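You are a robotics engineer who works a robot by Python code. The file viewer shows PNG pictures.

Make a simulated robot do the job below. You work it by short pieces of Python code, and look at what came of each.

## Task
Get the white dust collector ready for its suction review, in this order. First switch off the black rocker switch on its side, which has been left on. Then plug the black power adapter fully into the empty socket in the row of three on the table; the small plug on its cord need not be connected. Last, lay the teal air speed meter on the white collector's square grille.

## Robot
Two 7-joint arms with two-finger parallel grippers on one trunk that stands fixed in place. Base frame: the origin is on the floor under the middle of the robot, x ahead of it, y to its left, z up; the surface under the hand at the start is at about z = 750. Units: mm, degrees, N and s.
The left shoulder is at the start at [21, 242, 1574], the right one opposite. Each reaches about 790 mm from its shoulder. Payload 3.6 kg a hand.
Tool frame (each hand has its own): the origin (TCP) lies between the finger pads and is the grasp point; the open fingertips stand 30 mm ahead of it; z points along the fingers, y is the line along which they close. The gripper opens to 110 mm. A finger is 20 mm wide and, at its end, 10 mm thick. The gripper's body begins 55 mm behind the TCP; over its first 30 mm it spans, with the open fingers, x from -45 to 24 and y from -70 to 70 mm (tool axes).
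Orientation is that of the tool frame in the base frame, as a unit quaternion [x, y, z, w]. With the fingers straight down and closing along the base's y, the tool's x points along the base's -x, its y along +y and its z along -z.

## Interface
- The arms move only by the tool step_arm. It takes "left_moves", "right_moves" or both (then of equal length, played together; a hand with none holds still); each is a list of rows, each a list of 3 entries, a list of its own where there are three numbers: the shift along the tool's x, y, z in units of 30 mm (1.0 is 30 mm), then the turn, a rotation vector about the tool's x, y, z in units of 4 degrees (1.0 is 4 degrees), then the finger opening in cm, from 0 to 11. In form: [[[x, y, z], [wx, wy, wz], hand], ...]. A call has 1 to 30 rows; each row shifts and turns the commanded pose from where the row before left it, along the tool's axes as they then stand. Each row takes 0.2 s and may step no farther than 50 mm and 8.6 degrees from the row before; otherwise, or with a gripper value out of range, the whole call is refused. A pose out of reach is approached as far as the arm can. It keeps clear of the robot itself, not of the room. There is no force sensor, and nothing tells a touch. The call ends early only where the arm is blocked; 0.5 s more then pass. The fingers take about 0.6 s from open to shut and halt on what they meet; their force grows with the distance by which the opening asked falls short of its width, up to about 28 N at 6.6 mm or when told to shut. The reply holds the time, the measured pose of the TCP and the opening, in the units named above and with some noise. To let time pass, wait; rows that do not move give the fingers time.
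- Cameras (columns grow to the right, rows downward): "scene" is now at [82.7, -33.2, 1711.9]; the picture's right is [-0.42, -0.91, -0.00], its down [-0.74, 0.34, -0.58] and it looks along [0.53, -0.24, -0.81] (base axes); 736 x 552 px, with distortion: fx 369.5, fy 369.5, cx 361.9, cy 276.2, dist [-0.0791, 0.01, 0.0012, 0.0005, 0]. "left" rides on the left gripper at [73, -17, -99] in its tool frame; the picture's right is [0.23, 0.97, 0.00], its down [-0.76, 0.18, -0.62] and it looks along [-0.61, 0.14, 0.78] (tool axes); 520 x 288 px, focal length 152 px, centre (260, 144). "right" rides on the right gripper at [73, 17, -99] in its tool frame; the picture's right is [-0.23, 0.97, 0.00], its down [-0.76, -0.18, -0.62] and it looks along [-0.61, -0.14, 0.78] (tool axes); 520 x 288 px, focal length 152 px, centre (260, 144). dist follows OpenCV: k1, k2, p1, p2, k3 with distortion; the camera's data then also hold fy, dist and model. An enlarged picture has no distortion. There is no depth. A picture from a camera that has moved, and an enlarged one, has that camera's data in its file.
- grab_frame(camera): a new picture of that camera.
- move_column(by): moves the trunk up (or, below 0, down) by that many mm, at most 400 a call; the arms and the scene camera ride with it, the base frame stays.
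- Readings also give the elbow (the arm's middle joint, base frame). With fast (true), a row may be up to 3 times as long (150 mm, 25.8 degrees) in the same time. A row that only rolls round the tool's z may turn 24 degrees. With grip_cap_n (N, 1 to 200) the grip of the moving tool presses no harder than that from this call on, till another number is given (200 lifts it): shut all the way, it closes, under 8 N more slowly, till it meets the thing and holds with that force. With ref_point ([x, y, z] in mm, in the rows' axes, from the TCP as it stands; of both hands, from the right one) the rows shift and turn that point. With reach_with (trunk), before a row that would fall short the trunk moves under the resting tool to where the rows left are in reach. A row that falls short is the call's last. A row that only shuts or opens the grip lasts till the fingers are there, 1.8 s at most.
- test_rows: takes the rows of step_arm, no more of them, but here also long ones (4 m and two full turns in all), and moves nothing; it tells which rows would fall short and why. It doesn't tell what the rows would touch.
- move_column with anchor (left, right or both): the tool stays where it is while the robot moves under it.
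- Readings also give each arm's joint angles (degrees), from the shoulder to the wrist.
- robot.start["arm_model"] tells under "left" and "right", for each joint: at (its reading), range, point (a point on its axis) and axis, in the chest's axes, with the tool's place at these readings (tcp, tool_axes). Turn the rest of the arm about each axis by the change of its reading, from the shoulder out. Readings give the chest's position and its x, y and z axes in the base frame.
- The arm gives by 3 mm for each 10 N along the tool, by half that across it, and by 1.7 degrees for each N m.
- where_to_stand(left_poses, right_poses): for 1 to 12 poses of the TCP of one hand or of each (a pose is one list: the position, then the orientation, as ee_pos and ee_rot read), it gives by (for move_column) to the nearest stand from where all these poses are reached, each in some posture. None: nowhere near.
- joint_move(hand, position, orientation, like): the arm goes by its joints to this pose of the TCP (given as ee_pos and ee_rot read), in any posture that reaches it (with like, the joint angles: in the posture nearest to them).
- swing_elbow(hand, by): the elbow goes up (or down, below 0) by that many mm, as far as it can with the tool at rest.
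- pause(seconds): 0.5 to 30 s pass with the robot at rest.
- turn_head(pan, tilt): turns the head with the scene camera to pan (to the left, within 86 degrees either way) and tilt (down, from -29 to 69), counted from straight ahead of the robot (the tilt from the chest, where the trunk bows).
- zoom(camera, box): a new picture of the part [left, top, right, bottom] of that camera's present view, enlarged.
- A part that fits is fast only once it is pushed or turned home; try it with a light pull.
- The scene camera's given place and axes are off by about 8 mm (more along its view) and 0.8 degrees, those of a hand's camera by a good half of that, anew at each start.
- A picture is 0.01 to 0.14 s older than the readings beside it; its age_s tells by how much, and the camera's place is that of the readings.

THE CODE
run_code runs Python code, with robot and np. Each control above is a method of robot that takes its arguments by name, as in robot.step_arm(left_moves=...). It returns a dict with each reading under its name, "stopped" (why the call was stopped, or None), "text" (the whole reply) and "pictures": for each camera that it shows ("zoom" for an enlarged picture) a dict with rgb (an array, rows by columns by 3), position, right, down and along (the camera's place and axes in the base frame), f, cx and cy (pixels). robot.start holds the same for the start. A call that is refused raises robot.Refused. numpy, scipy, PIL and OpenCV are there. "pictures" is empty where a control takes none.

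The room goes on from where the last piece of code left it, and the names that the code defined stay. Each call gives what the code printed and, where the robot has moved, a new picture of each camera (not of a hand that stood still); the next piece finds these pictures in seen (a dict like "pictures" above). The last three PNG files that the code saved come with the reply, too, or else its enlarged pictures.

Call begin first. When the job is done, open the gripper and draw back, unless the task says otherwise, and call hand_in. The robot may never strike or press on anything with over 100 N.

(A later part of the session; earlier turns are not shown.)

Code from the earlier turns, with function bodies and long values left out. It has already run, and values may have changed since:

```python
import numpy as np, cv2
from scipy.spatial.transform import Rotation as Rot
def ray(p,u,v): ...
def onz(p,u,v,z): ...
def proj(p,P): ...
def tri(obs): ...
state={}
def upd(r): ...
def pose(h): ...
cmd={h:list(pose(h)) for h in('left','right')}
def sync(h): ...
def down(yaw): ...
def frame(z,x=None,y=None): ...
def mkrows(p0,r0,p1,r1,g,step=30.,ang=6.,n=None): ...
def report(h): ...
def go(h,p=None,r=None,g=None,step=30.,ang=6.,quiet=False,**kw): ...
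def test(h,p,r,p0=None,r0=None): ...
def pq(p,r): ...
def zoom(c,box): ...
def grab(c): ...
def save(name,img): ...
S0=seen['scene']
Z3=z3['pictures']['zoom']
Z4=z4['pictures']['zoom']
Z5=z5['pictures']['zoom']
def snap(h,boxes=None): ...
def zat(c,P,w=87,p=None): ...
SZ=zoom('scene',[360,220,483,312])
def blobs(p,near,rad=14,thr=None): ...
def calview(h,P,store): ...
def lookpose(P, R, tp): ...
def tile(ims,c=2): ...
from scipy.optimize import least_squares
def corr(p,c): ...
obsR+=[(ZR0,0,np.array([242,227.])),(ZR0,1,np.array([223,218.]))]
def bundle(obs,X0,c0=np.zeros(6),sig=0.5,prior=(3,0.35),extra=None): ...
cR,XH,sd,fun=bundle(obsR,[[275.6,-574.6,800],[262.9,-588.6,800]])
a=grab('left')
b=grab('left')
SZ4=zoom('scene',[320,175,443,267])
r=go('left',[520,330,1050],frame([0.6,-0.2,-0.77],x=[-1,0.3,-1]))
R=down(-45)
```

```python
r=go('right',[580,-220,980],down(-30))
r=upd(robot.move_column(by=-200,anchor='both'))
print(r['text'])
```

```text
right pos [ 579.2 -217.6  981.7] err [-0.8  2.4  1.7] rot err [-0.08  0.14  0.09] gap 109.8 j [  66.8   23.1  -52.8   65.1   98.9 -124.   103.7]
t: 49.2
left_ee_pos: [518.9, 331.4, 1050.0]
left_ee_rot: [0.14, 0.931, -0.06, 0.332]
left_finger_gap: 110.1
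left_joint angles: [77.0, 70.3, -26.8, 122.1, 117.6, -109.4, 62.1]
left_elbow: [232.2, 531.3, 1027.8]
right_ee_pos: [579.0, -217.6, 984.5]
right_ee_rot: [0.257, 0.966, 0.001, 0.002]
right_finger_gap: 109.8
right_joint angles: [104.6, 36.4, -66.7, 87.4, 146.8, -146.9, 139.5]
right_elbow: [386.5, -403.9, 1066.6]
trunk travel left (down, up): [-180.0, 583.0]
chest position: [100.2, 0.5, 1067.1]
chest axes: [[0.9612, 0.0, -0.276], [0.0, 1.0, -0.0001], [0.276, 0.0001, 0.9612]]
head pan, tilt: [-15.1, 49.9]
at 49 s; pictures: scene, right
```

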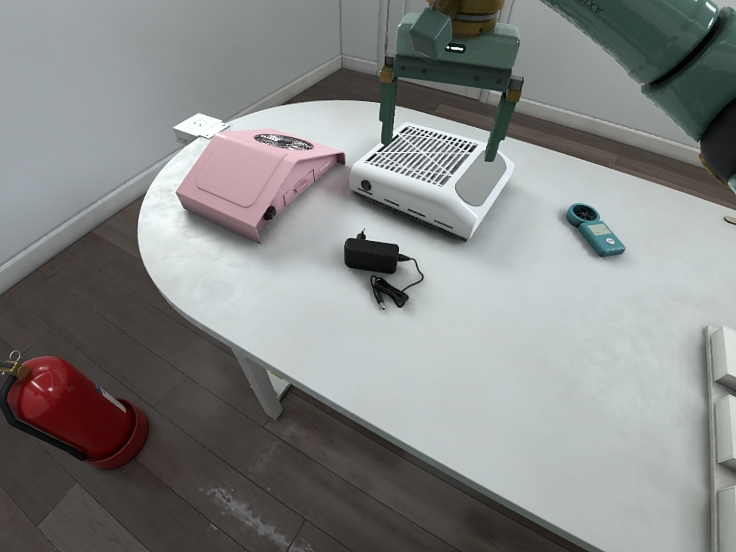

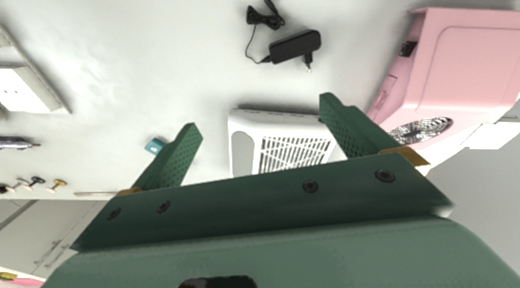

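```python
S5=seen['scene']
SZ5=zoom('scene',[335,120,458,212])
SA5=zoom('scene',[320,220,443,312])
V={}
V['a0']=zat('right',[610,-140,775],w=130)
sync('right')
P=[660,-110,940];R=down(-40)*Rot.from_euler('y',-10,degrees=True)
t=test('right',P,R)
if 'every row' in t['text']:
    r=go('right',P,R); robot.pause(seconds=0.5)
    V['s1']=zat('right',[765,-175,790],w=87)
    V['a1']=zat('right',[610,-140,775],w=200)
    print(r['text'])
save('t.png',tile([V[k]['rgb'] for k in V]))
save('t2.png',tile([SZ5['rgb'],SA5['rgb']]))
```

```text
every row is in reach
right pos [ 661.5 -110.6  936. ] err [ 1.5 -0.6 -4. ] rot err [-0.3   0.22 -0.07] gap 109.8 j [ 103.5   11.9  -71.3   62.2  117.  -132.2  134.4]
t: 50.7
left_ee_pos: [519.9, 332.1, 1049.0]
left_ee_rot: [0.14, 0.931, -0.059, 0.332]
left_finger_gap: 110.1
left_joint angles: [77.1, 70.4, -26.8, 122.3, 117.6, -109.4, 62.2]
left_elbow: [232.2, 531.3, 1027.8]
right_ee_pos: [661.5, -110.6, 936.0]
right_ee_rot: [0.341, 0.936, -0.033, 0.081]
right_finger_gap: 109.8
right_joint angles: [103.5, 11.9, -71.3, 62.2, 117.0, -132.2, 134.4]
right_elbow: [431.0, -279.3, 1053.9]
right joints allow a turn about the tool's z of: [40.0, -320.0]
trunk travel left (down, up): [-180.0, 583.0]
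chest position: [100.8, -0.5, 1066.7]
chest axes: [[0.9609, -0.0001, -0.2769], [0.0001, 1.0, -0.0001], [0.2769, 0.0001, 0.9609]]
head pan, tilt: [-15.1, 49.9]
at 51 s; pictures: scene, right, t.png, t2.png
```

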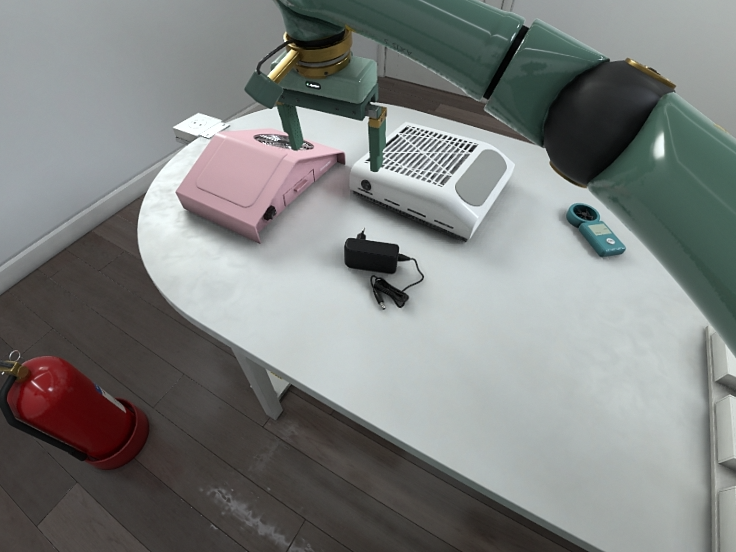

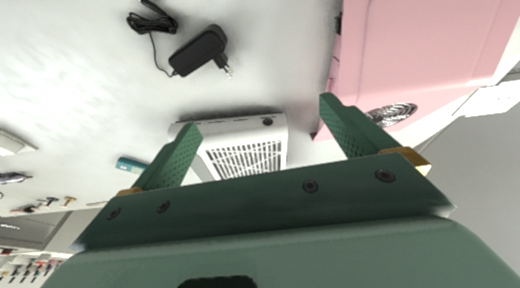

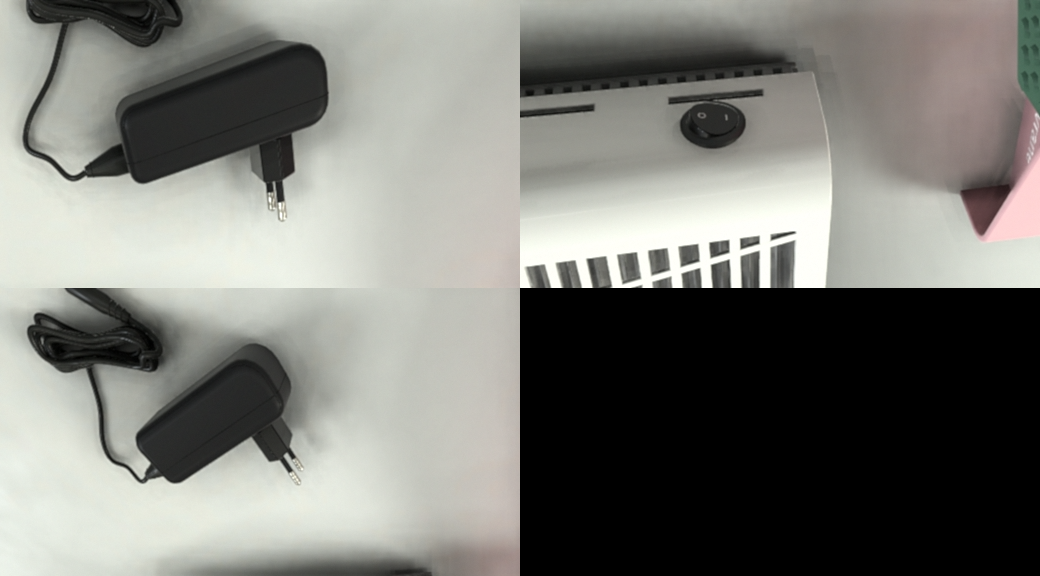

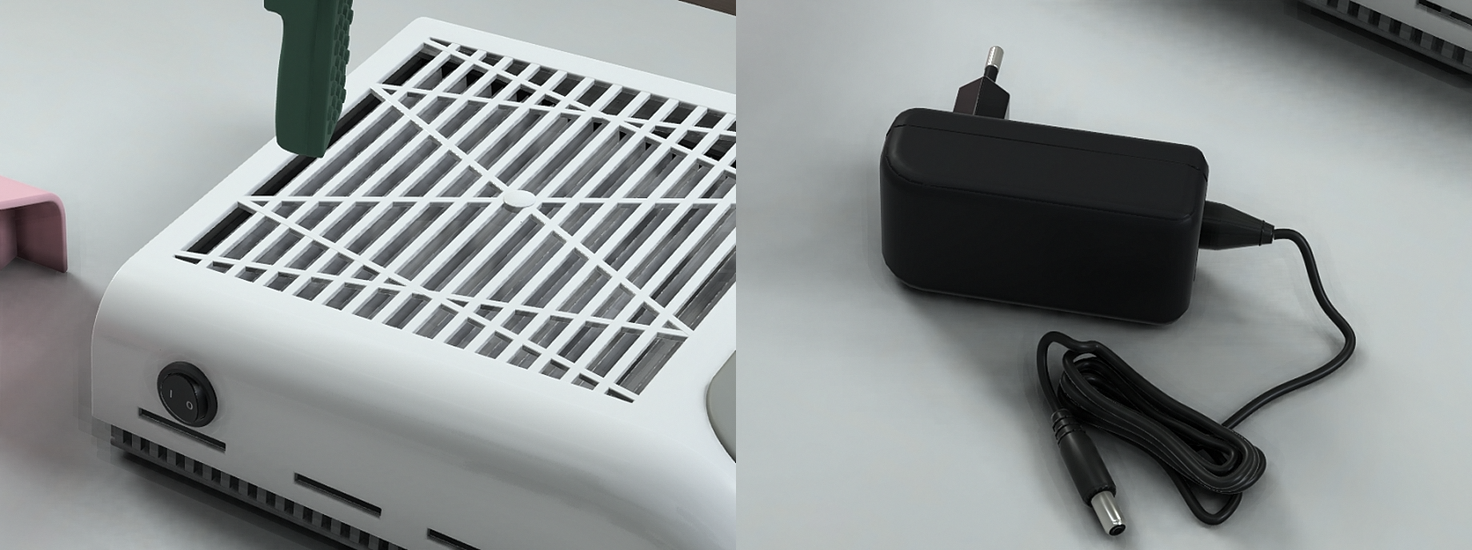

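```python
for k,P,R in [('2',[690,-230,925],down(0)*Rot.from_euler('y',-10,degrees=True)),('3',[690,-110,900],down(-45)*Rot.from_euler('y',-25,degrees=True))]:
    t=test('right',P,R)
    if 'every row' in t['text']:
        r=go('right',P,R); robot.pause(seconds=0.7)
        V['s'+k]=zat('right',[765,-175,790],w=87)
        V['a'+k]=zat('right',[615,-140,775],w=170)
save('t.png',tile([V[k]['rgb'] for k in ['s2','a2','s3','a3'] if k in V]))
```

```text
every row is in reach
right pos [ 691.2 -228.5  922.5] err [ 1.2  1.5 -2.5] rot err [-0.23  0.24 -0.02] gap 109.8 j [  95.1   24.4  -56.3   63.   106.9 -127.7   75.3]
every row is in reach
right pos [ 690.  -111.1  898. ] err [ 0.  -1.1 -2. ] rot err [-0.2   0.05 -0.23] gap 109.8 j [  98.1    7.4  -72.1   60.3   94.3 -127.4  135.8]
at 57 s; pictures: scene, right, t.png
```

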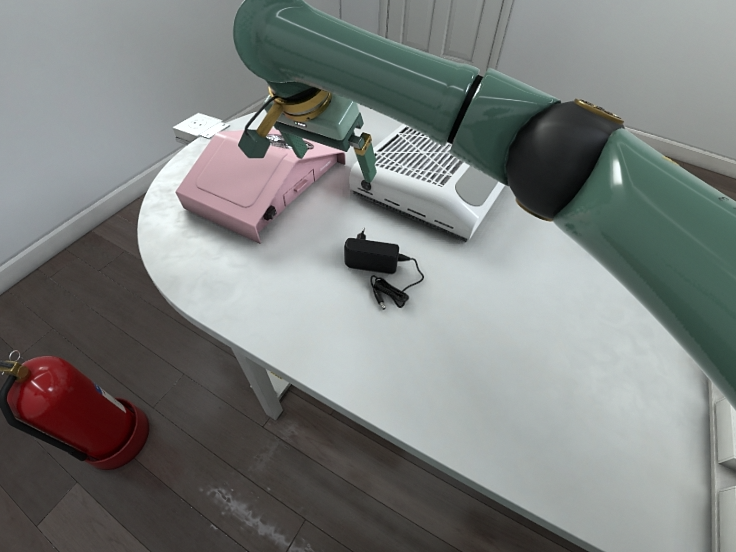

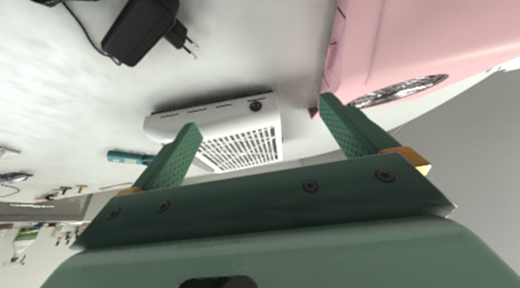

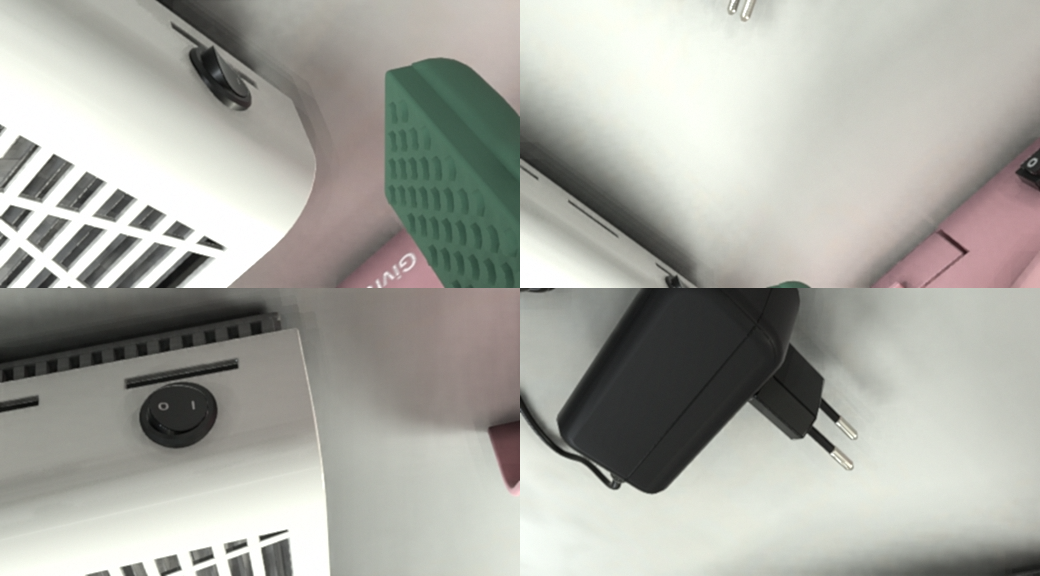

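```python
C=lambda p:corr(p,cR)
feat={
'O':[(V['s1'],181.5,115.5),(V['s3'],163,118.5)],
'I':[(V['s1'],206,118.5),(V['s3'],193,117.5)],
'slotA':[(V['s1'],149,101),(V['s2'],173,24),(V['s3'],126,96)],
'slotB':[(V['s1'],243,93),(V['s2'],256,85),(V['s3'],238,76)],
'gc':[(V['s1'],276,233),(V['s2'],226,247),(V['s3'],289,243)],
'bez':[(V['s1'],193,125),(V['s2'],219,78),(V['s3'],178,127)],
'pinU':[(V['a0'],283,221),(V['a1'],299,196),(V['a3'],331,180)],
'pinL':[(V['a0'],271,210),(V['a1'],302,182),(V['a3'],336,149)],
}
F={}
for k,o in feat.items():
    F[k],e=tri([(C(p),u,v) for p,u,v in o]); print(k,F[k],e)
sc=[(SZ5,'slotA',(225,447)),(SZ5,'slotB',(139,412)),(SZ5,'gc',(173,257)),(SZ5,'bez',(187,394)),(SA5,'pinU',(261,47)),
    (Z3,'slotA',(308,323)),(Z3,'slotB',(223,293)),(Z3,'gc',(235,154)),(Z4,'pinU',(237,104)),
    (SZ4,'slotA',(230,407)),(SZ4,'slotB',(164,379)),(SZ4,'gc',(190,262)),
    (SZ,'h0',(265,249.5)),(SZ,'h1',(310.5,243.5)),(Z5,'h0',(352,162)),(Z5,'h1',(391,174))]
F['h0'],F['h1']=XH
def rs(c): 
    o=[]
    for p,k,uv in sc:
        q=corr(p,c);o+=list((proj(q,F[k])-uv)/p['f']*np.linalg.norm(F[k]-q['position']))
    return np.r_[o,c[:3]/6,c[3:]/0.6]
s=least_squares(rs,np.zeros(6));cS=s.x;print(cS,s.fun)
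CS=lambda p:corr(p,cS)
```

```text
O [ 742.92 -184.77  788.11] [0.12 0.12]
I [ 750.96 -181.82  786.96] [0.08 0.08]
slotA [ 736.67 -192.75  776.64] [0.48 0.38 0.4 ]
slotB [ 760.58 -171.83  776.77] [0.59 0.5  0.43]
gc [ 784.52 -188.82  815.14] [0.59 0.22 0.45]
bez [ 746.89 -183.69  790.9 ] [0.34 0.32 0.32]
pinU [ 647.78 -152.4   782.23] [0.37 0.35 0.52]
pinL [ 648.02 -152.9   761.58] [0.11 0.38 0.36]
[ 1.94  4.92 14.73 -0.05  0.97 -0.51] [-0.55  0.2  -0.28 -0.23 -0.14 -0.73  0.13  0.03  0.3   1.15 -0.04  0.58
  0.46 -0.25  0.33  0.05  1.15  1.08 -0.64  0.4  -0.18 -1.08 -0.29 -0.98
  0.76  0.01  0.68  0.08 -0.65 -0.25 -0.86  0.12  0.32  0.82  2.45 -0.09
  1.61 -0.84]
at 57 s; pictures: none, as the robot has not moved
```

```python
tv=np.array([np.cos(np.radians(41.2)),np.sin(np.radians(41.2)),0]);nv=np.array([-tv[1],tv[0],0])
tn=lambda P:np.array([P@tv,P@nv,P[2]])
for k,uv in [('O',(189.5,404.5)),('I',(171,394))]:
    X,e=tri([(C(p),u,v) for p,u,v in feat[k]]+[(CS(SZ5),*uv)]);print(k,X,tn(X),e);F[k]=X
for uv in [(212,46),(204,57),(191,54),(250,103),(243,88)]:
    X=onz(C(V['s2']),*uv,789);print(uv,tn(X))
def big(p,box,s=4,pts=[],name='b.png',gain=1.0):
    l,t,r,b=box; im=np.clip(255*(p['rgb'][t:b,l:r]/255.)**(1/gain),0,255).astype(np.uint8)
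    im=cv2.resize(im,None,fx=s,fy=s,interpolation=cv2.INTER_CUBIC)
    st=10 if s>=5 else 20
    for u in range((l//st+1)*st,r,st):
        cv2.line(im,((u-l)*s,0),((u-l)*s,6),(255,0,0),1);cv2.putText(im,str(u),((u-l)*s-10,18),0,0.35,(255,0,0))
    for v in range((t//st+1)*st,b,st):
        cv2.line(im,(0,(v-t)*s),(6,(v-t)*s),(255,0,0),1);cv2.putText(im,str(v),(8,(v-t)*s+4),0,0.35,(255,0,0))
    for q in pts: cv2.drawMarker(im,(int((q[0]-l)*s),int((q[1]-t)*s)),(255,255,0),cv2.MARKER_CROSS,10,1)
    if name: save(name,im)
    return im
save('t.png',tile([big(V['s2'],[160,10,280,120],5,name=None,gain=1.6),big(V['s3'],[120,70,240,180],5,name=None,gain=1.6)]))
for yaw in (-49,-30,-15):
  for a in (35,45,55):
    h=np.array([np.cos(np.radians(yaw)),np.sin(np.radians(yaw)),0])
    for nm,R in [('camdown',frame(h*np.cos(np.radians(a))+[0,0,-np.sin(np.radians(a))],x=[0,0,-1])),('camright',frame(h*np.cos(np.radians(a))+[0,0,-np.sin(np.radians(a))],y=[0,0,-1]))]:
        P=F['O']-R.apply([0,0,30])
        rows=mkrows(cmd['right'][0],cmd['right'][1],P,R,0,60,15)
        print(yaw,a,nm,robot.test_rows(right_moves=rows)['text'])
```

```text
O [ 741.38 -182.76  790.86] [ 437.44 -625.85  790.86] [0.35 0.42 0.26]
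I [ 748.77 -179.16  790.41] [ 445.37 -628.01  790.41] [0.53 0.36 0.2 ]
(212, 46) [ 434.37 -625.36  789.  ]
(204, 57) [ 434.81 -628.81  789.  ]
(191, 54) [ 431.4  -630.12  789.  ]
(250, 103) [ 454.84 -631.59  789.  ]
(243, 88) [ 449.91 -629.42  789.  ]
-49 35 camdown every row is in reach
-49 35 camright every row is in reach
-49 45 camdown every row is in reach
-49 45 camright every row is in reach
-49 55 camdown every row is in reach
-49 55 camright every row is in reach
-30 35 camdown every row is in reach
-30 35 camright every row is in reach
-30 45 camdown every row is in reach
-30 45 camright every row is in reach
-30 55 camdown every row is in reach
-30 55 camright every row is in reach
-15 35 camdown every row is in reach
-15 35 camright every row is in reach
-15 45 camdown every row is in reach
-15 45 camright every row is in reach
-15 55 camdown every row is in reach
-15 55 camright every row is in reach
at 57 s; pictures: scene, t.png
```

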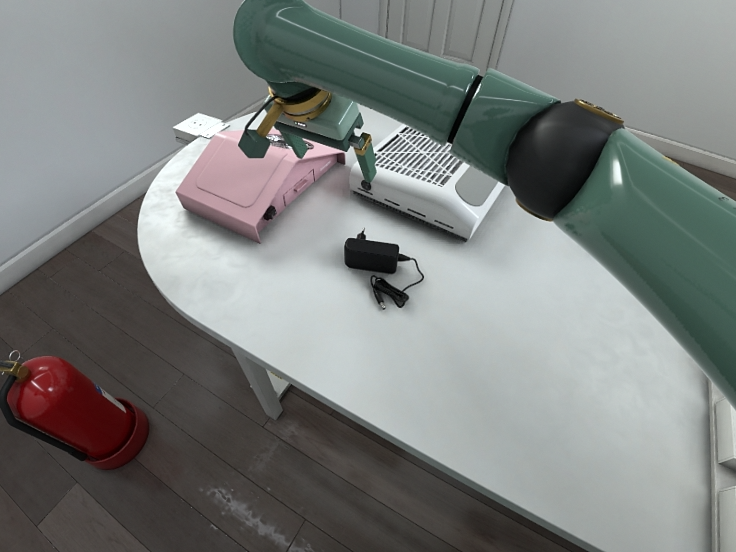

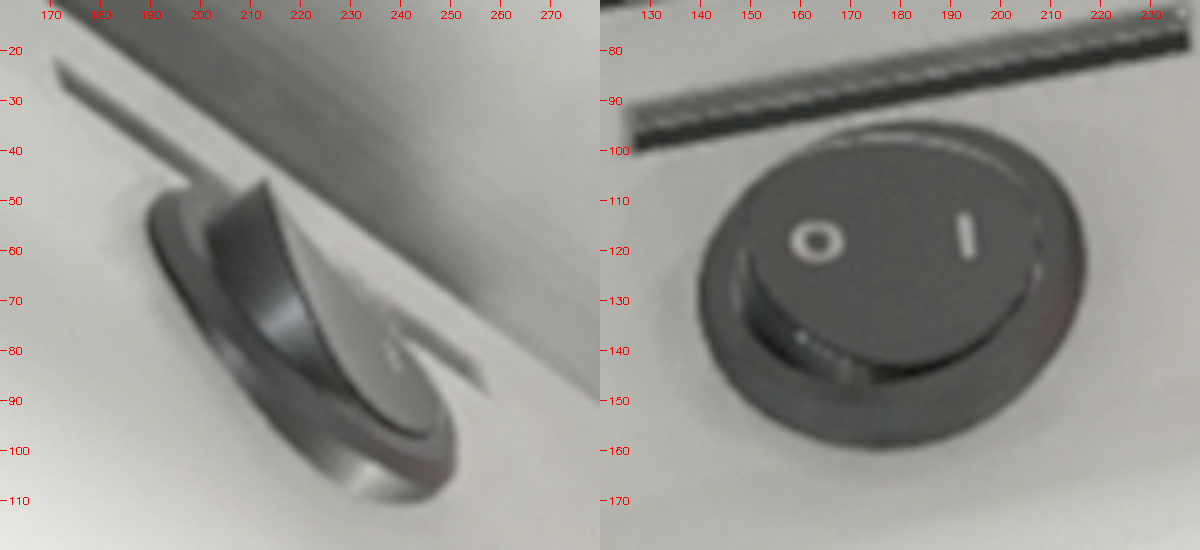

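```python
def tool(yaw,a,up):
    h=np.array([np.cos(np.radians(yaw)),np.sin(np.radians(yaw)),0])
    z=h*np.cos(np.radians(a))+np.array([0,0,-np.sin(np.radians(a))])
    x=h*np.sin(np.radians(a))+np.array([0,0,np.cos(np.radians(a))])
    return frame(z,x=x*(1 if up else -1))
Rs=tool(-25,55,True)
tipc=np.array([9,8,29.5])
def swpos(t,n,z): return t*tv+n*nv+np.array([0,0,z])-Rs.apply(tipc)
r=go('right',[660,-160,930],tool(-25,55,False),g=0)
r=go('right',r=tool(-25,55,False)*Rot.from_euler('z',-90,degrees=True),ang=8)
r=go('right',r=Rs,ang=8)
print(r['text'])
test('right',swpos(437,-600,830),Rs);test('right',swpos(437,-630,790.5),Rs)
```

```text
right pos [ 661.9 -161.3  930.6] err [ 1.9 -1.3  0.6] rot err [ 0.14 -0.34  0.11] gap 0.1 j [  95.3   25.7  -70.5   91.7   88.7 -125.7  124.1]
right pos [ 660.2 -160.5  928.2] err [ 0.2 -0.5 -1.8] rot err [-0.09  0.04  0.05] gap 0.1 j [  96.    25.6  -71.5   91.4   89.3 -125.2   34.2]
right pos [ 660.  -161.7  929. ] err [ 0.  -1.7 -1. ] rot err [-0.23 -0.   -0.02] gap 0.1 j [  96.6   25.9  -72.3   91.4   89.6 -124.8  -55.8]
t: 64.3
left_ee_pos: [519.8, 332.1, 1048.9]
left_ee_rot: [0.14, 0.931, -0.059, 0.332]
left_finger_gap: 110.1
left_joint angles: [77.0, 70.4, -26.8, 122.2, 117.6, -109.3, 62.2]
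left_elbow: [234.3, 532.6, 1025.2]
right_ee_pos: [660.0, -161.7, 929.0]
right_ee_rot: [0.931, -0.206, 0.294, 0.067]
right_finger_gap: 0.1
right_joint angles: [96.6, 25.9, -72.3, 91.4, 89.6, -124.8, -55.8]
right_elbow: [409.8, -353.3, 1023.4]
right joints allow a turn about the tool's z of: [230.0, -110.0]
trunk travel left (down, up): [-180.0, 583.0]
chest position: [100.7, -0.5, 1066.7]
chest axes: [[0.9609, 0.0, -0.2769], [0.0, 1.0, -0.0001], [0.2769, 0.0001, 0.9609]]
head pan, tilt: [-15.1, 49.9]
every row is in reach
every row is in reach
at 64 s; pictures: scene, right
```

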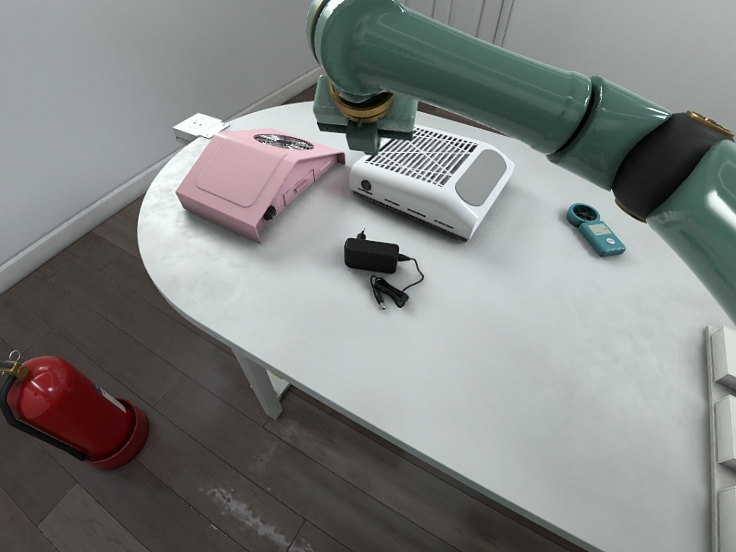

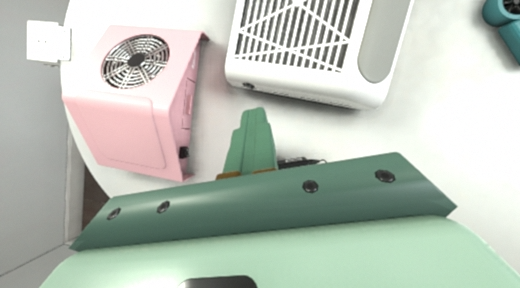

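```python
r=go('right',swpos(437,-605,840),step=20)
r=go('right',swpos(437,-610,800),step=10)
upd(robot.pause(seconds=0.7));report('right')
def tipnow(): 
    p,R=pose('right');return p+R.apply(tipc)
print(tn(tipnow()),state['right_elbow'])
z=zat('right',F['O'],w=87); q=C(z)
p,R=pose('right')
big(z,[0,0,520,288],2,pts=[proj(q,tipnow()),proj(q,F['O']),proj(q,p+R.apply([10,-10,30])),proj(q,p+R.apply([10,0,30])),proj(q,F['slotA']),proj(q,F['slotB'])])
```

```text
right pos [ 710.  -149.8  857. ] err [ 1.32  0.05 -2.  ] rot err [-0.3   0.02 -0.16] gap 0.1 j [  90.6   18.6  -73.5   74.5   73.1 -107.9  -69.5]
right pos [ 713.2 -153.7  817.8] err [ 1.23 -0.09 -1.2 ] rot err [-0.2  -0.01 -0.13] gap 0.1 j [  87.3   18.4  -74.9   72.    67.8 -101.6  -71.8]
right pos [ 713.2 -153.6  818.3] err [ 1.23  0.01 -0.7 ] rot err [-0.2  -0.01 -0.13] gap 0.1 j [  87.4   18.5  -74.9   72.    67.8 -101.6  -71.8]
[ 437.83 -610.86  799.36] [410.4, -312.7, 971.0]
at 68 s; pictures: scene, right, b.png
```

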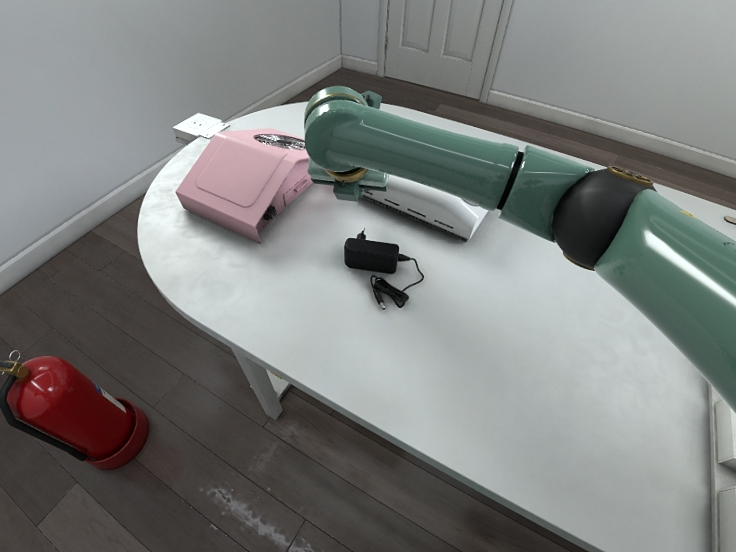

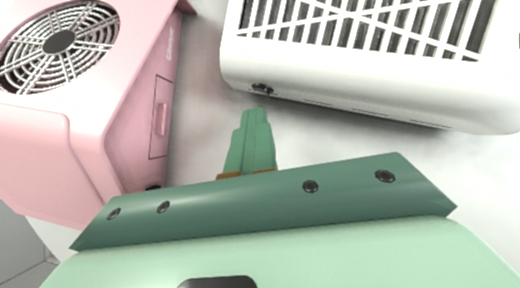

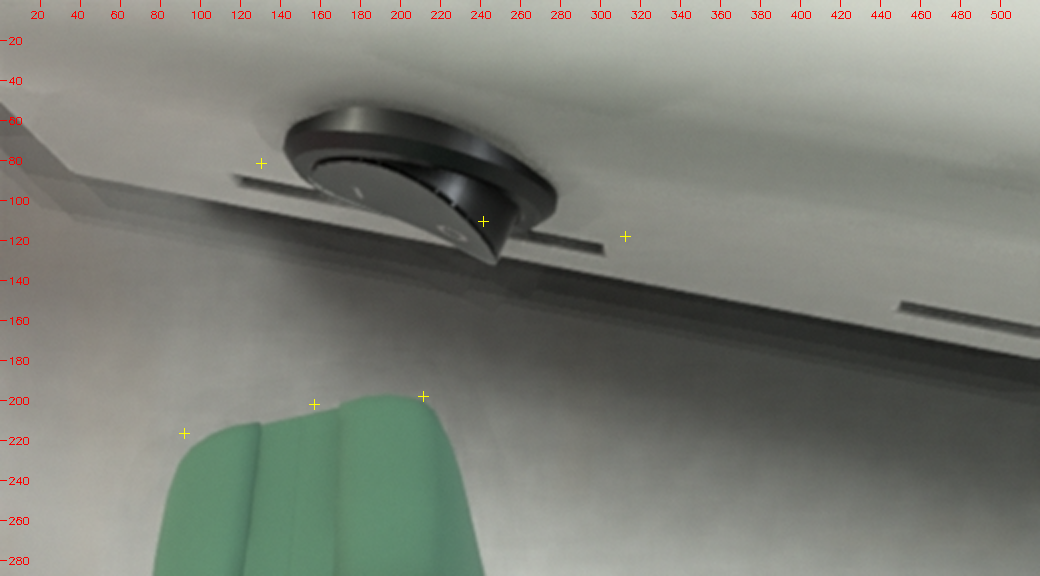

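```python
V['s4']=z
feat['O'].append((z,226,116.5));feat['I'].append((z,179,96));feat['slotA'].append((z,301.5,124));feat['slotB'].append((z,118,89.5))
def refit():
    global cR,XH
    keys=[k for k in feat if k!='bez']
    obs=list(obsR)+[(p,2+i,np.array([u,v])) for i,k in enumerate(keys) for p,u,v in feat[k]]
    X0=list(XH)+[F[k] for k in keys]
    cR,X,sd,fun=bundle(obs,X0,c0=cR,extra=lambda c,X:[(np.linalg.norm(X[0]-X[1])-19)/0.1])
    XH=X[:2];F['h0'],F['h1']=XH
    for i,k in enumerate(keys):F[k]=X[2+i]
    print('cR',cR,'sd',sd[:6],'rms',fun.std(),'max',abs(fun).max());print('holes',XH)
refit()
for k in ['O','I','slotA','slotB','pinU','pinL']:print(k,F[k],tn(F[k]))
q=C(z)
big(z,[0,0,520,288],2,pts=[proj(q,tipnow()),proj(q,F['O']),proj(q,p+R.apply([10,-10,30])),proj(q,p+R.apply([10,0,30])),proj(q,F['slotA']),proj(q,F['slotB'])])
for uv in [(247,131),(157,85),(277,98),(142,72)]: print(tn(onz(q,*uv,F['O'][2])))
# finger corner in tool frame (on plane x=9)
def intool(q,uv,ax,val,ps):
    o,d=ray(q,*uv);o=ps[1].inv().apply(o-ps[0]);d=ps[1].inv().apply(d);return o+d*(val-o[ax])/d[ax]
for uv in [(195,197),(212,200),(150,207),(95,224)]: print(intool(q,uv,2,29.5,(p,R)))
```

```text
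cR [ 4.54  2.07  6.94 -0.18 -0.09  0.  ] sd [0.69 1.03 0.89 0.19 0.16 0.1 ] rms 0.6740828747063453 max 2.31228586530691
holes [[ 285.67 -584.19  782.85]
 [ 272.24 -597.65  782.9 ]]
O [ 741.75 -181.52  790.93] [ 438.55 -625.16  790.93]
I [ 748.7  -177.56  791.15] [ 446.38 -626.76  791.15]
slotA [ 736.91 -191.79  776.52] [ 428.13 -629.7   776.52]
slotB [ 760.57 -170.68  776.85] [ 459.84 -629.4   776.85]
pinU [ 648.35 -151.89  781.7 ] [ 387.78 -541.34  781.7 ]
pinL [ 648.58 -152.41  761.15] [ 387.61 -541.88  761.15]
[ 435.08 -623.66  790.93]
[ 450.33 -627.74  790.93]
[ 431.72 -629.34  790.93]
[ 453.07 -629.21  790.93]
[10.01  6.81 29.5 ]
[ 8.99  9.12 29.5 ]
[ 9.97  0.04 29.5 ]
[ 9.18 -8.6  29.5 ]
at 68 s; pictures: b.png
```

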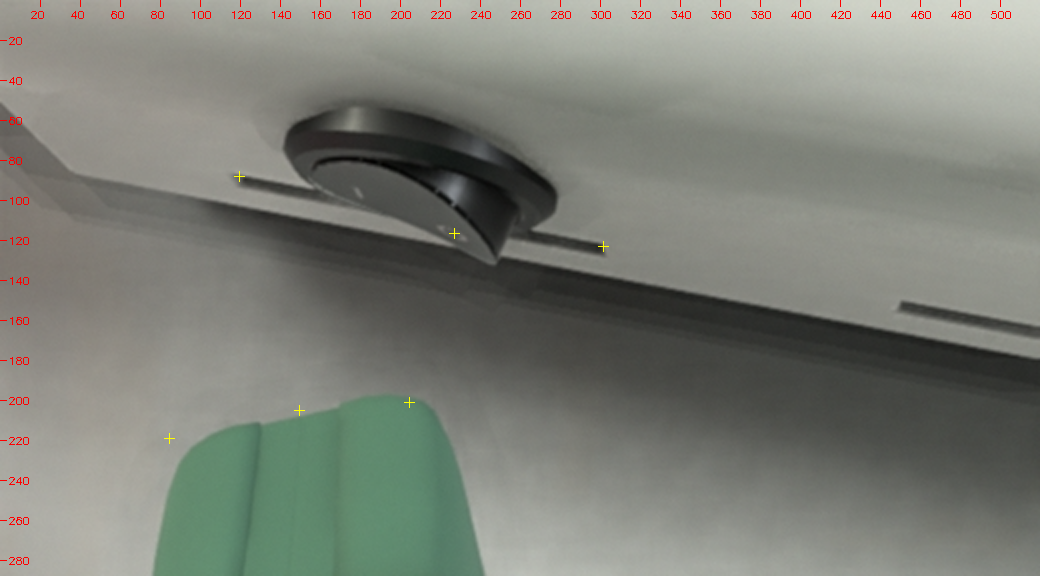

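```python
ims=[]
def swstep(n,t=436.4,z=791.6):
    go('right',swpos(t,n,z),step=4,quiet=True); upd(robot.pause(seconds=0.5))
    zz=zat('right',F['O'],w=87); print(n,tn(tipnow())); ims.append(zz['rgb']); return zz
for n in (-618,-622,-624,-625.5): swstep(n)
save('t.png',tile(ims))
```

```text
-618 [ 436.52 -619.81  790.66]
-622 [ 436.8  -622.98  789.96]
-624 [ 436.98 -624.76  790.  ]
-625.5 [ 436.6  -626.89  789.37]
at 72 s; pictures: scene, right, t.png
```

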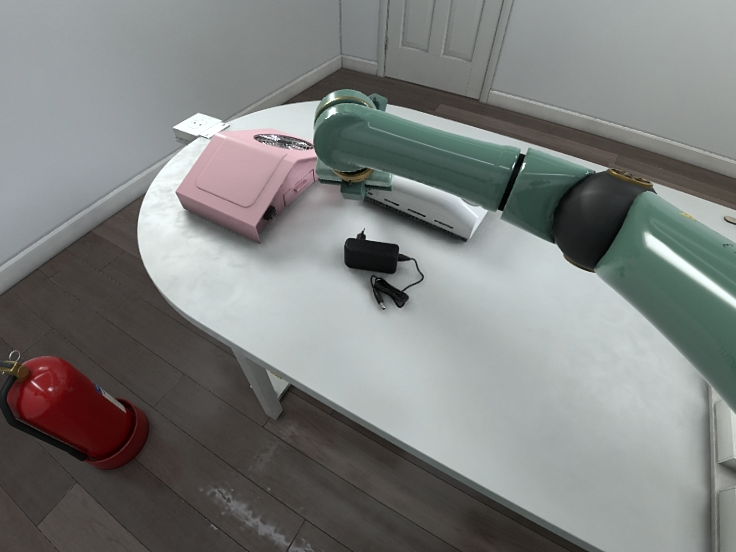

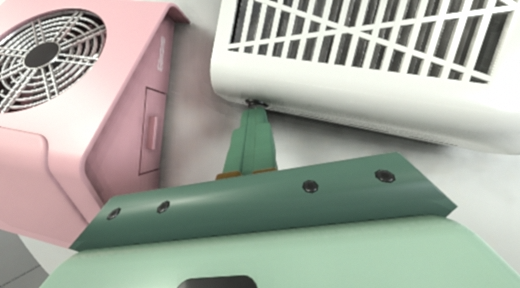

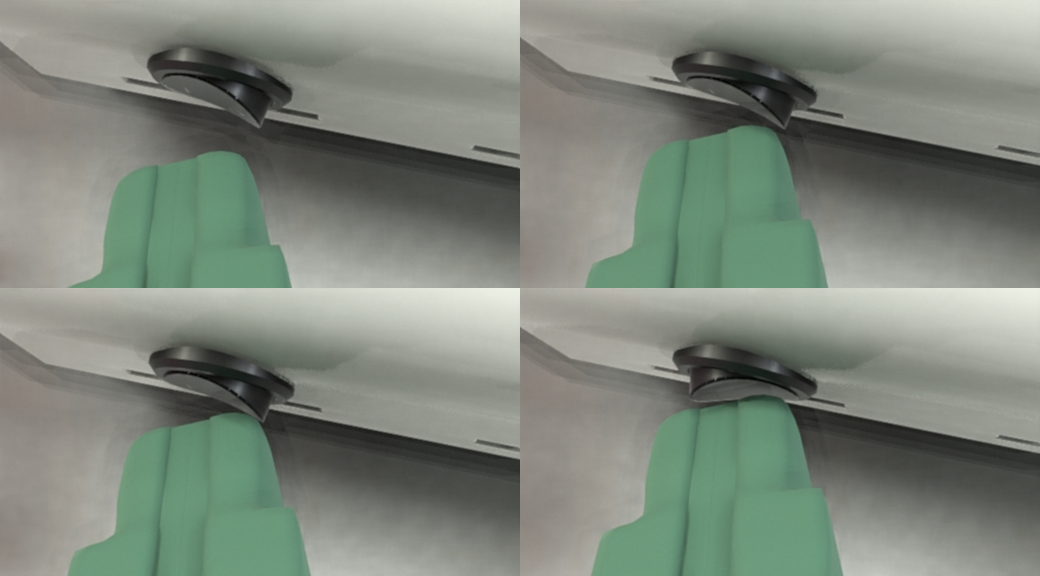

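```python
ims=[]
swstep(-612)
r=go('right',swpos(437,-605,850),step=15)
r=go('right',[600,-260,950],step=25)
upd(robot.pause(seconds=0.5))
zz=zoom('scene',[335,140,458,232])
save('t.png',tile([ims[0],zz['rgb']]))
```

```text
-612 [ 436.63 -614.56  790.77]
right pos [ 709.2 -150.3  868.5] err [ 0.52 -0.45 -0.5 ] rot err [-0.23 -0.   -0.02] gap 0.1 j [  91.    18.7  -72.2   75.1   73.9 -109.7  -69.3]
right pos [ 599.  -261.3  946.8] err [-1.  -1.3 -3.2] rot err [-0.12 -0.02  0.01] gap 0.1 j [  95.1   46.8  -68.2  111.9   97.3 -127.2  -55.1]
at 78 s; pictures: scene, right, t.png
```

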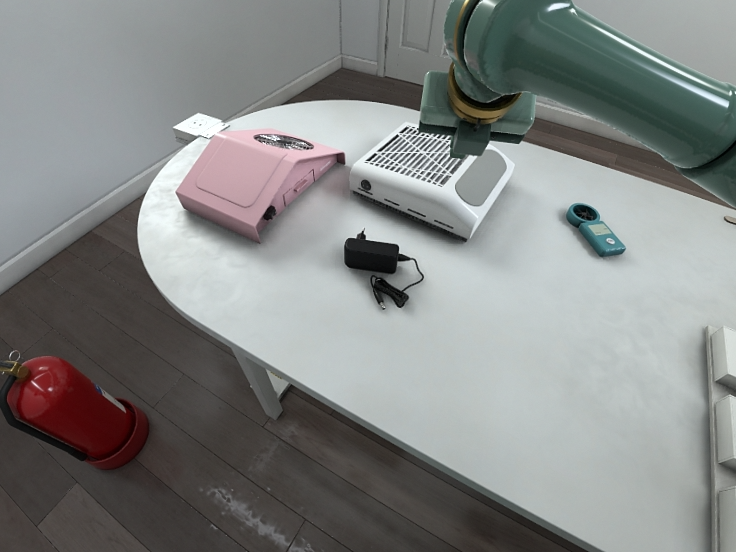

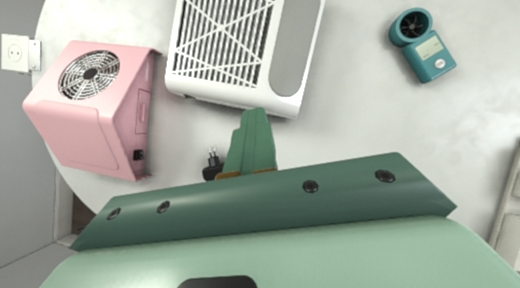

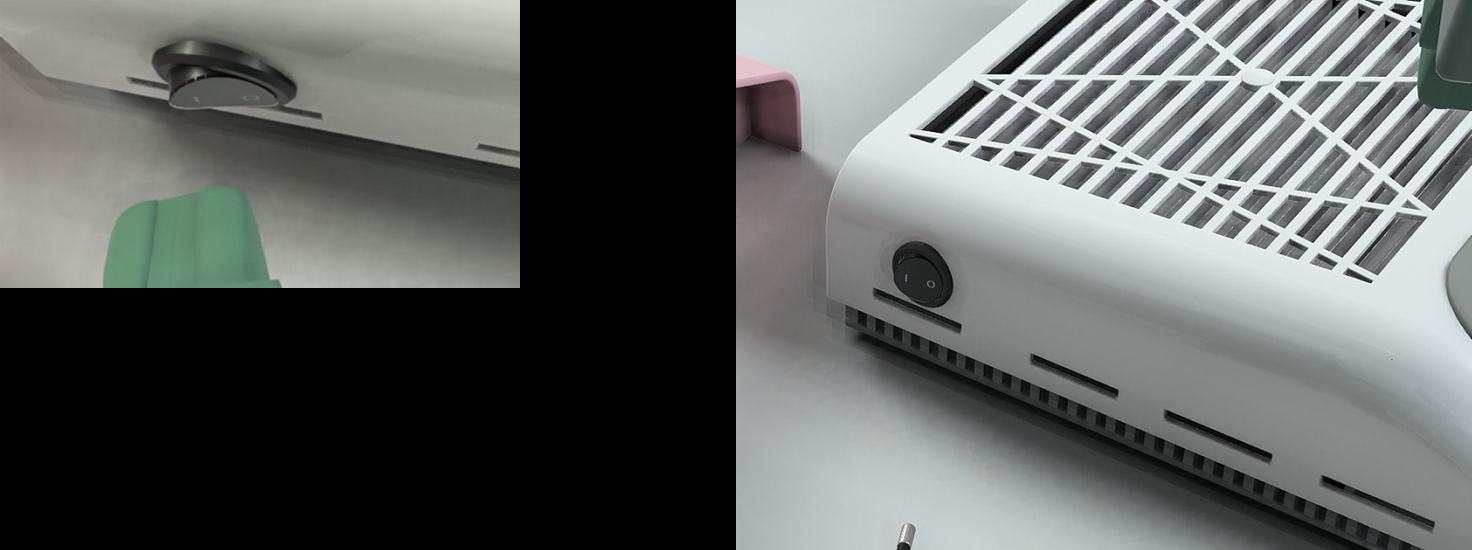

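```python
V['m0']=zat('right',[580,-545,770],w=110)
V['g0']=zoom('right',[150,0,350,111])
Rv=tool(-25,60,True)
r=go('right',[570,-150,900],Rv,g=11); robot.pause(seconds=0.7)
V['t1']=zat('right',[590,-150,775],w=87*2)
V['t1b']=zat('right',[612,-145,785],w=110)
r=go('right',[560,-230,900],Rv); robot.pause(seconds=0.7)
V['t2']=zat('right',[590,-150,775],w=87*2)
V['t2b']=zat('right',[612,-145,785],w=110)
save('t.png',tile([big(V[k],[0,0,520,288],2,name=None,gain=1.7) for k in ['t1','t2']],1))
save('t2.png',tile([big(V[k],[0,0,520,288],2,name=None,gain=1.7) for k in ['t1b','t2b']],1))
```

```text
right pos [ 572.1 -151.3  898.8] err [ 2.1 -1.3 -1.2] rot err [-0.01  0.19 -0.25] gap 110.1 j [  97.1   31.9  -78.7  110.7  102.8 -131.2  -35.3]
right pos [ 561.9 -230.3  898. ] err [ 1.9 -0.3 -2. ] rot err [ 0.18  0.15 -0.08] gap 110.1 j [  91.3   45.8  -72.2  117.8   99.2 -127.5  -45.7]
at 82 s; pictures: scene, right, t.png, t2.png
```

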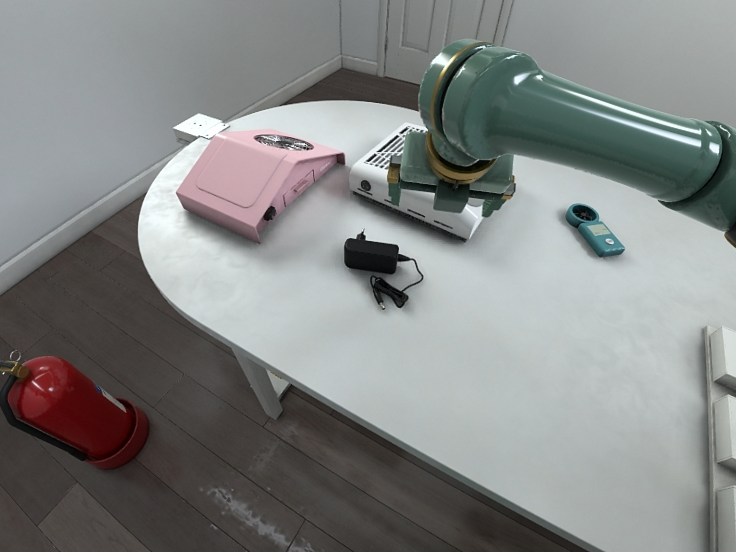

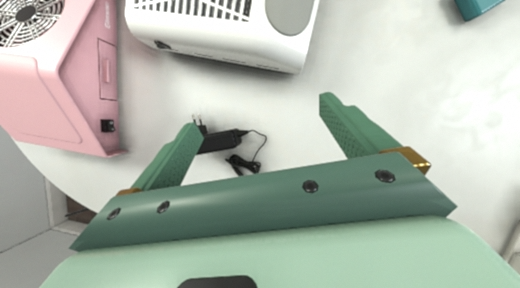

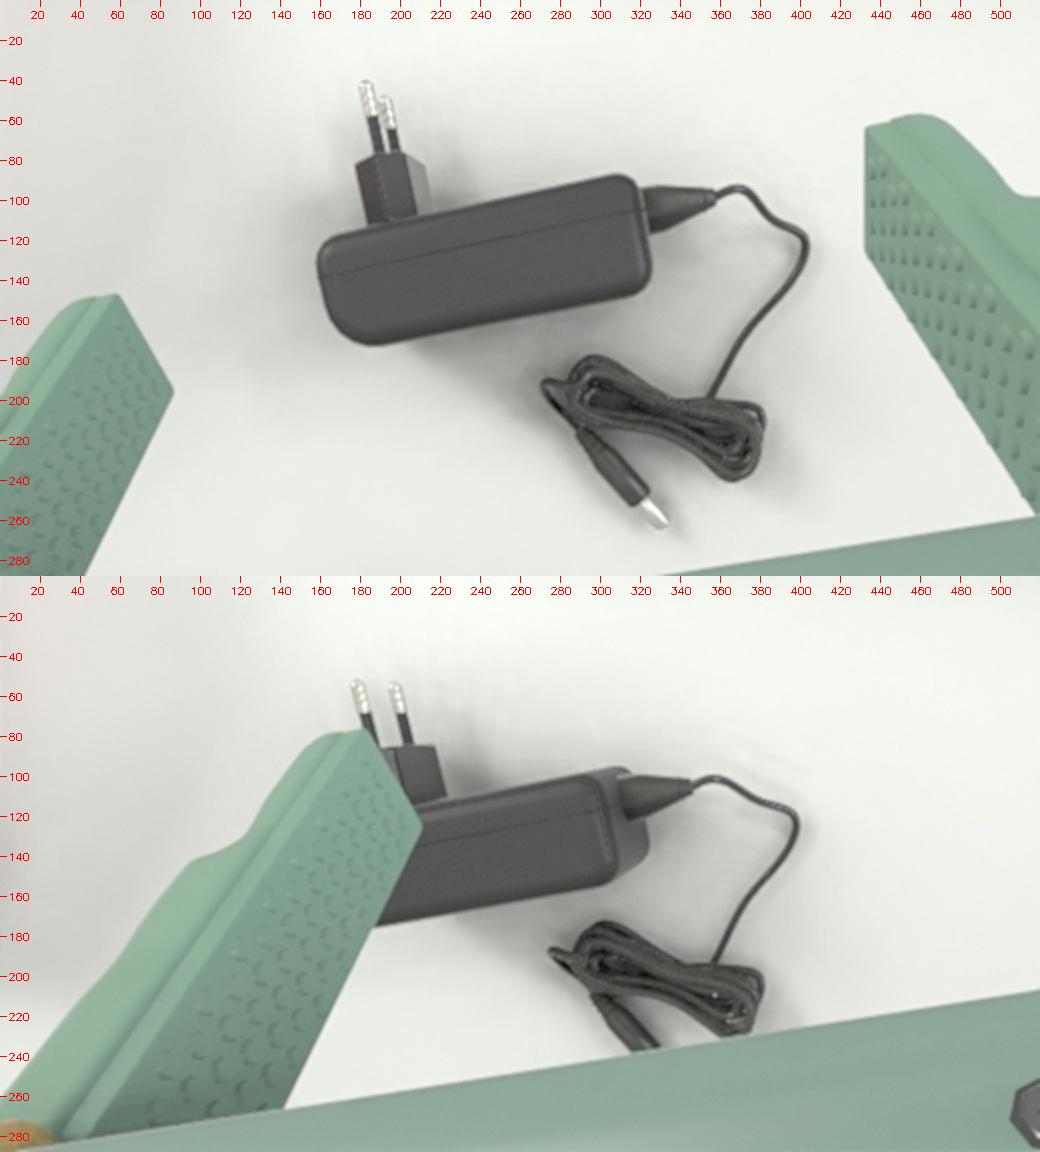

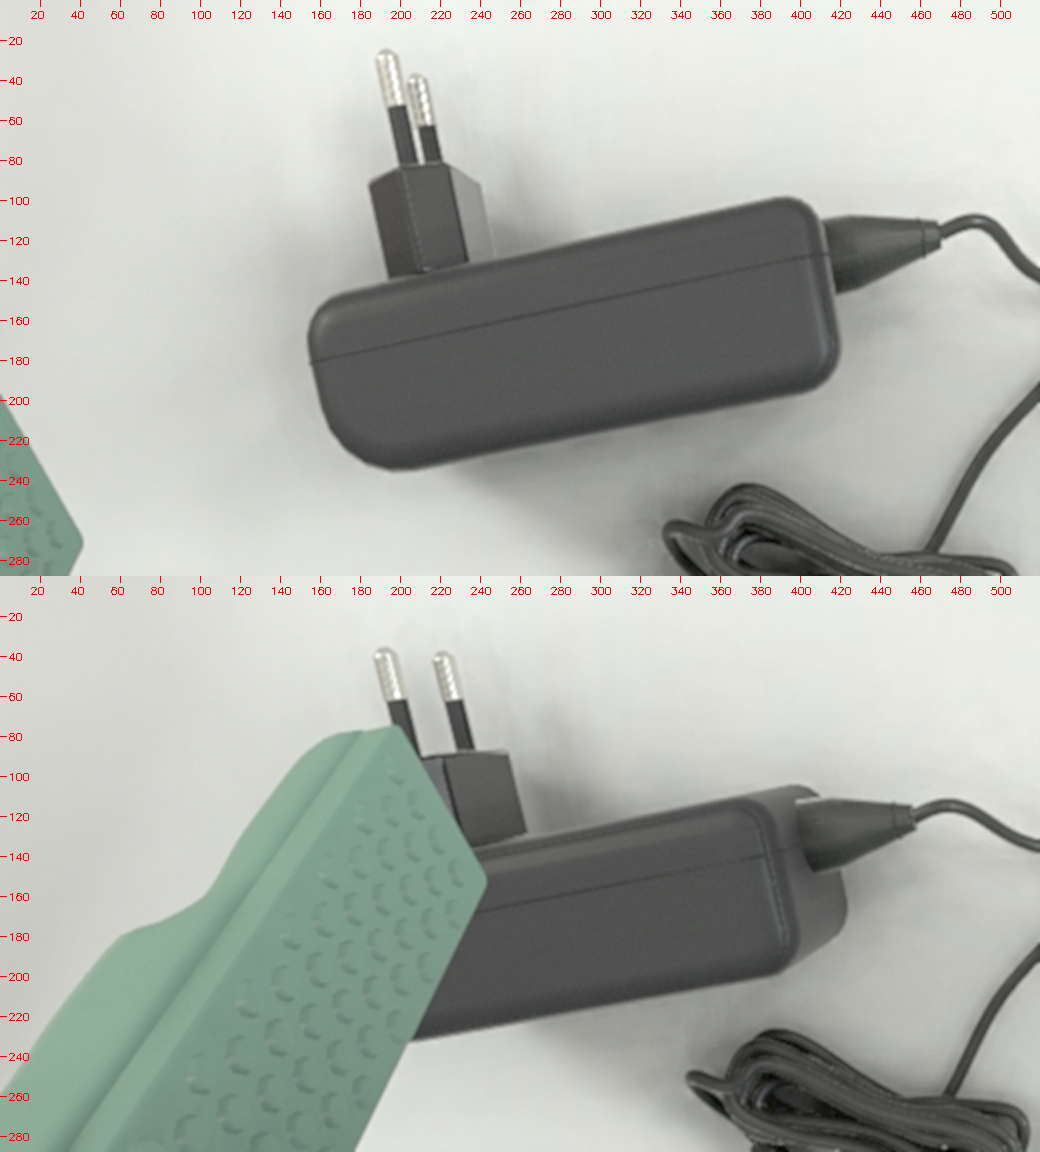

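```python
feat['pinU']+=[(V['t1b'],192,24.5),(V['t2b'],191,35.5)]
feat['pinL']+=[(V['t1b'],207.5,36.5),(V['t2b'],220,37.5)]
refit()
print(F['pinU'],F['pinL'])
def T(*o): 
    X,e=tri([((CS(p) if p['rgb'].shape[1]==736 else C(p)),u,v) for p,u,v in o]); return X,e
sr=T((V['t1b'],470,117),(V['t2b'],457,120),(SA5,538,235));print('relief end',sr)
print('seam at cord end, top',T((V['t1b'],405,128.5),(V['t2b'],379,140),(SA5,455,166)))
print('dc tip',T((V['t1'],331,262),(SA5,382,530)))
print('bundle corner',T((V['t1'],272,191),(V['t2'],275,188),(SA5,310,338)))
print('cord bend',T((V['t1'],403,122),(V['t2'],398,123),(SA5,616,340)))
q=C(V['t1b'])
a=onz(q,156,181,792);b=onz(q,412,127,792);print(a,b,np.degrees(np.arctan2(*(b-a)[[1,0]])))
ua=(b-a)/np.linalg.norm(b-a); wa=np.array([-ua[1],ua[0],0])
O0=(F['pinU']+F['pinL'])/2
loc=lambda P:np.array([(P-O0)@ua,(P-O0)@wa,P[2]])
print('ua',ua,'wa',wa)
for nm,uv,z in [('front',(200,138),789),('front',(380,100),789),('back',(215,233),789),('back',(395,195),789),('plug end',(154,175),789),('cord end',(418,160),789),('nose',(200,83),789),('relief',(412,111),775),('relief',(418,146),775)]:
    print(nm,loc(onz(q,*uv,z)))
q=C(V['t1'])
for uv in [(272,191),(297,178),(366,239),(382,205),(331,262),(403,122)]: print('cord',loc(onz(q,*uv,757)))
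q=CS(SA5)
# bottom and top edges of back face in scene view
def onplane(q,uv,P0,nrm):
    o,d=ray(q,*uv);return o+d*((P0-o)@nrm)/(d@nrm)
for uv in [(300,308),(300,201),(420,322),(420,215)]: print('back',loc(onplane(q,uv,O0-62*wa,wa)))
```

```text
cR [ 4.08  2.52  6.46 -0.1   0.04  0.03] sd [0.59 0.94 0.8  0.17 0.12 0.1 ] rms 0.6761133002411597 max 2.3565365693301317
holes [[ 285.74 -583.97  782.62]
 [ 272.31 -597.44  782.67]]
[ 648.14 -151.26  782.58] [ 648.23 -151.32  762.96]
relief end (array([ 572.92, -204.97,  773.6 ]), array([0.36, 0.17, 0.53]))
seam at cord end, top (array([ 581.94, -184.78,  794.54]), array([0.29, 0.47, 0.75]))
dc tip (array([ 506.06, -142.84,  756.49]), array([0.6, 0.6]))
bundle corner (array([ 559.92, -140.59,  766.42]), array([0.39, 0.23, 0.24]))
cord bend (array([ 547.92, -219.4 ,  756.03]), array([0.49, 0.21, 0.53]))
[ 615.67 -113.61  792.  ] [ 580.95 -187.03  792.  ] -115.31088534306487
ua [-0.43 -0.9   0.  ] wa [ 0.9  -0.43  0.  ]
front [ -4.05 -35.13 789.  ]
front [ 53.16 -35.48 789.  ]
back [ -5.84 -65.17 789.  ]
back [ 52.52 -64.43 789.  ]
plug end [-21.35 -43.34 789.  ]
cord end [ 61.24 -55.37 789.  ]
nose [ -0.35 -18.84 789.  ]
relief [ 62.58 -39.52 775.  ]
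relief [ 62.55 -50.76 775.  ]
cord [ 26.78 -85.12 757.  ]
cord [ 42.14 -80.46 757.  ]
cord [  74.21 -121.92  757.  ]
cord [  85.94 -104.2   757.  ]
cord [  52.52 -131.97  757.  ]
cord [103.78 -61.33 757.  ]
back [ 22.71 -62.   751.21]
back [ 21.24 -62.   791.69]
back [ 54.4  -62.   752.58]
back [ 51.25 -62.   792.71]
at 82 s; pictures: none, as the robot has not moved
```

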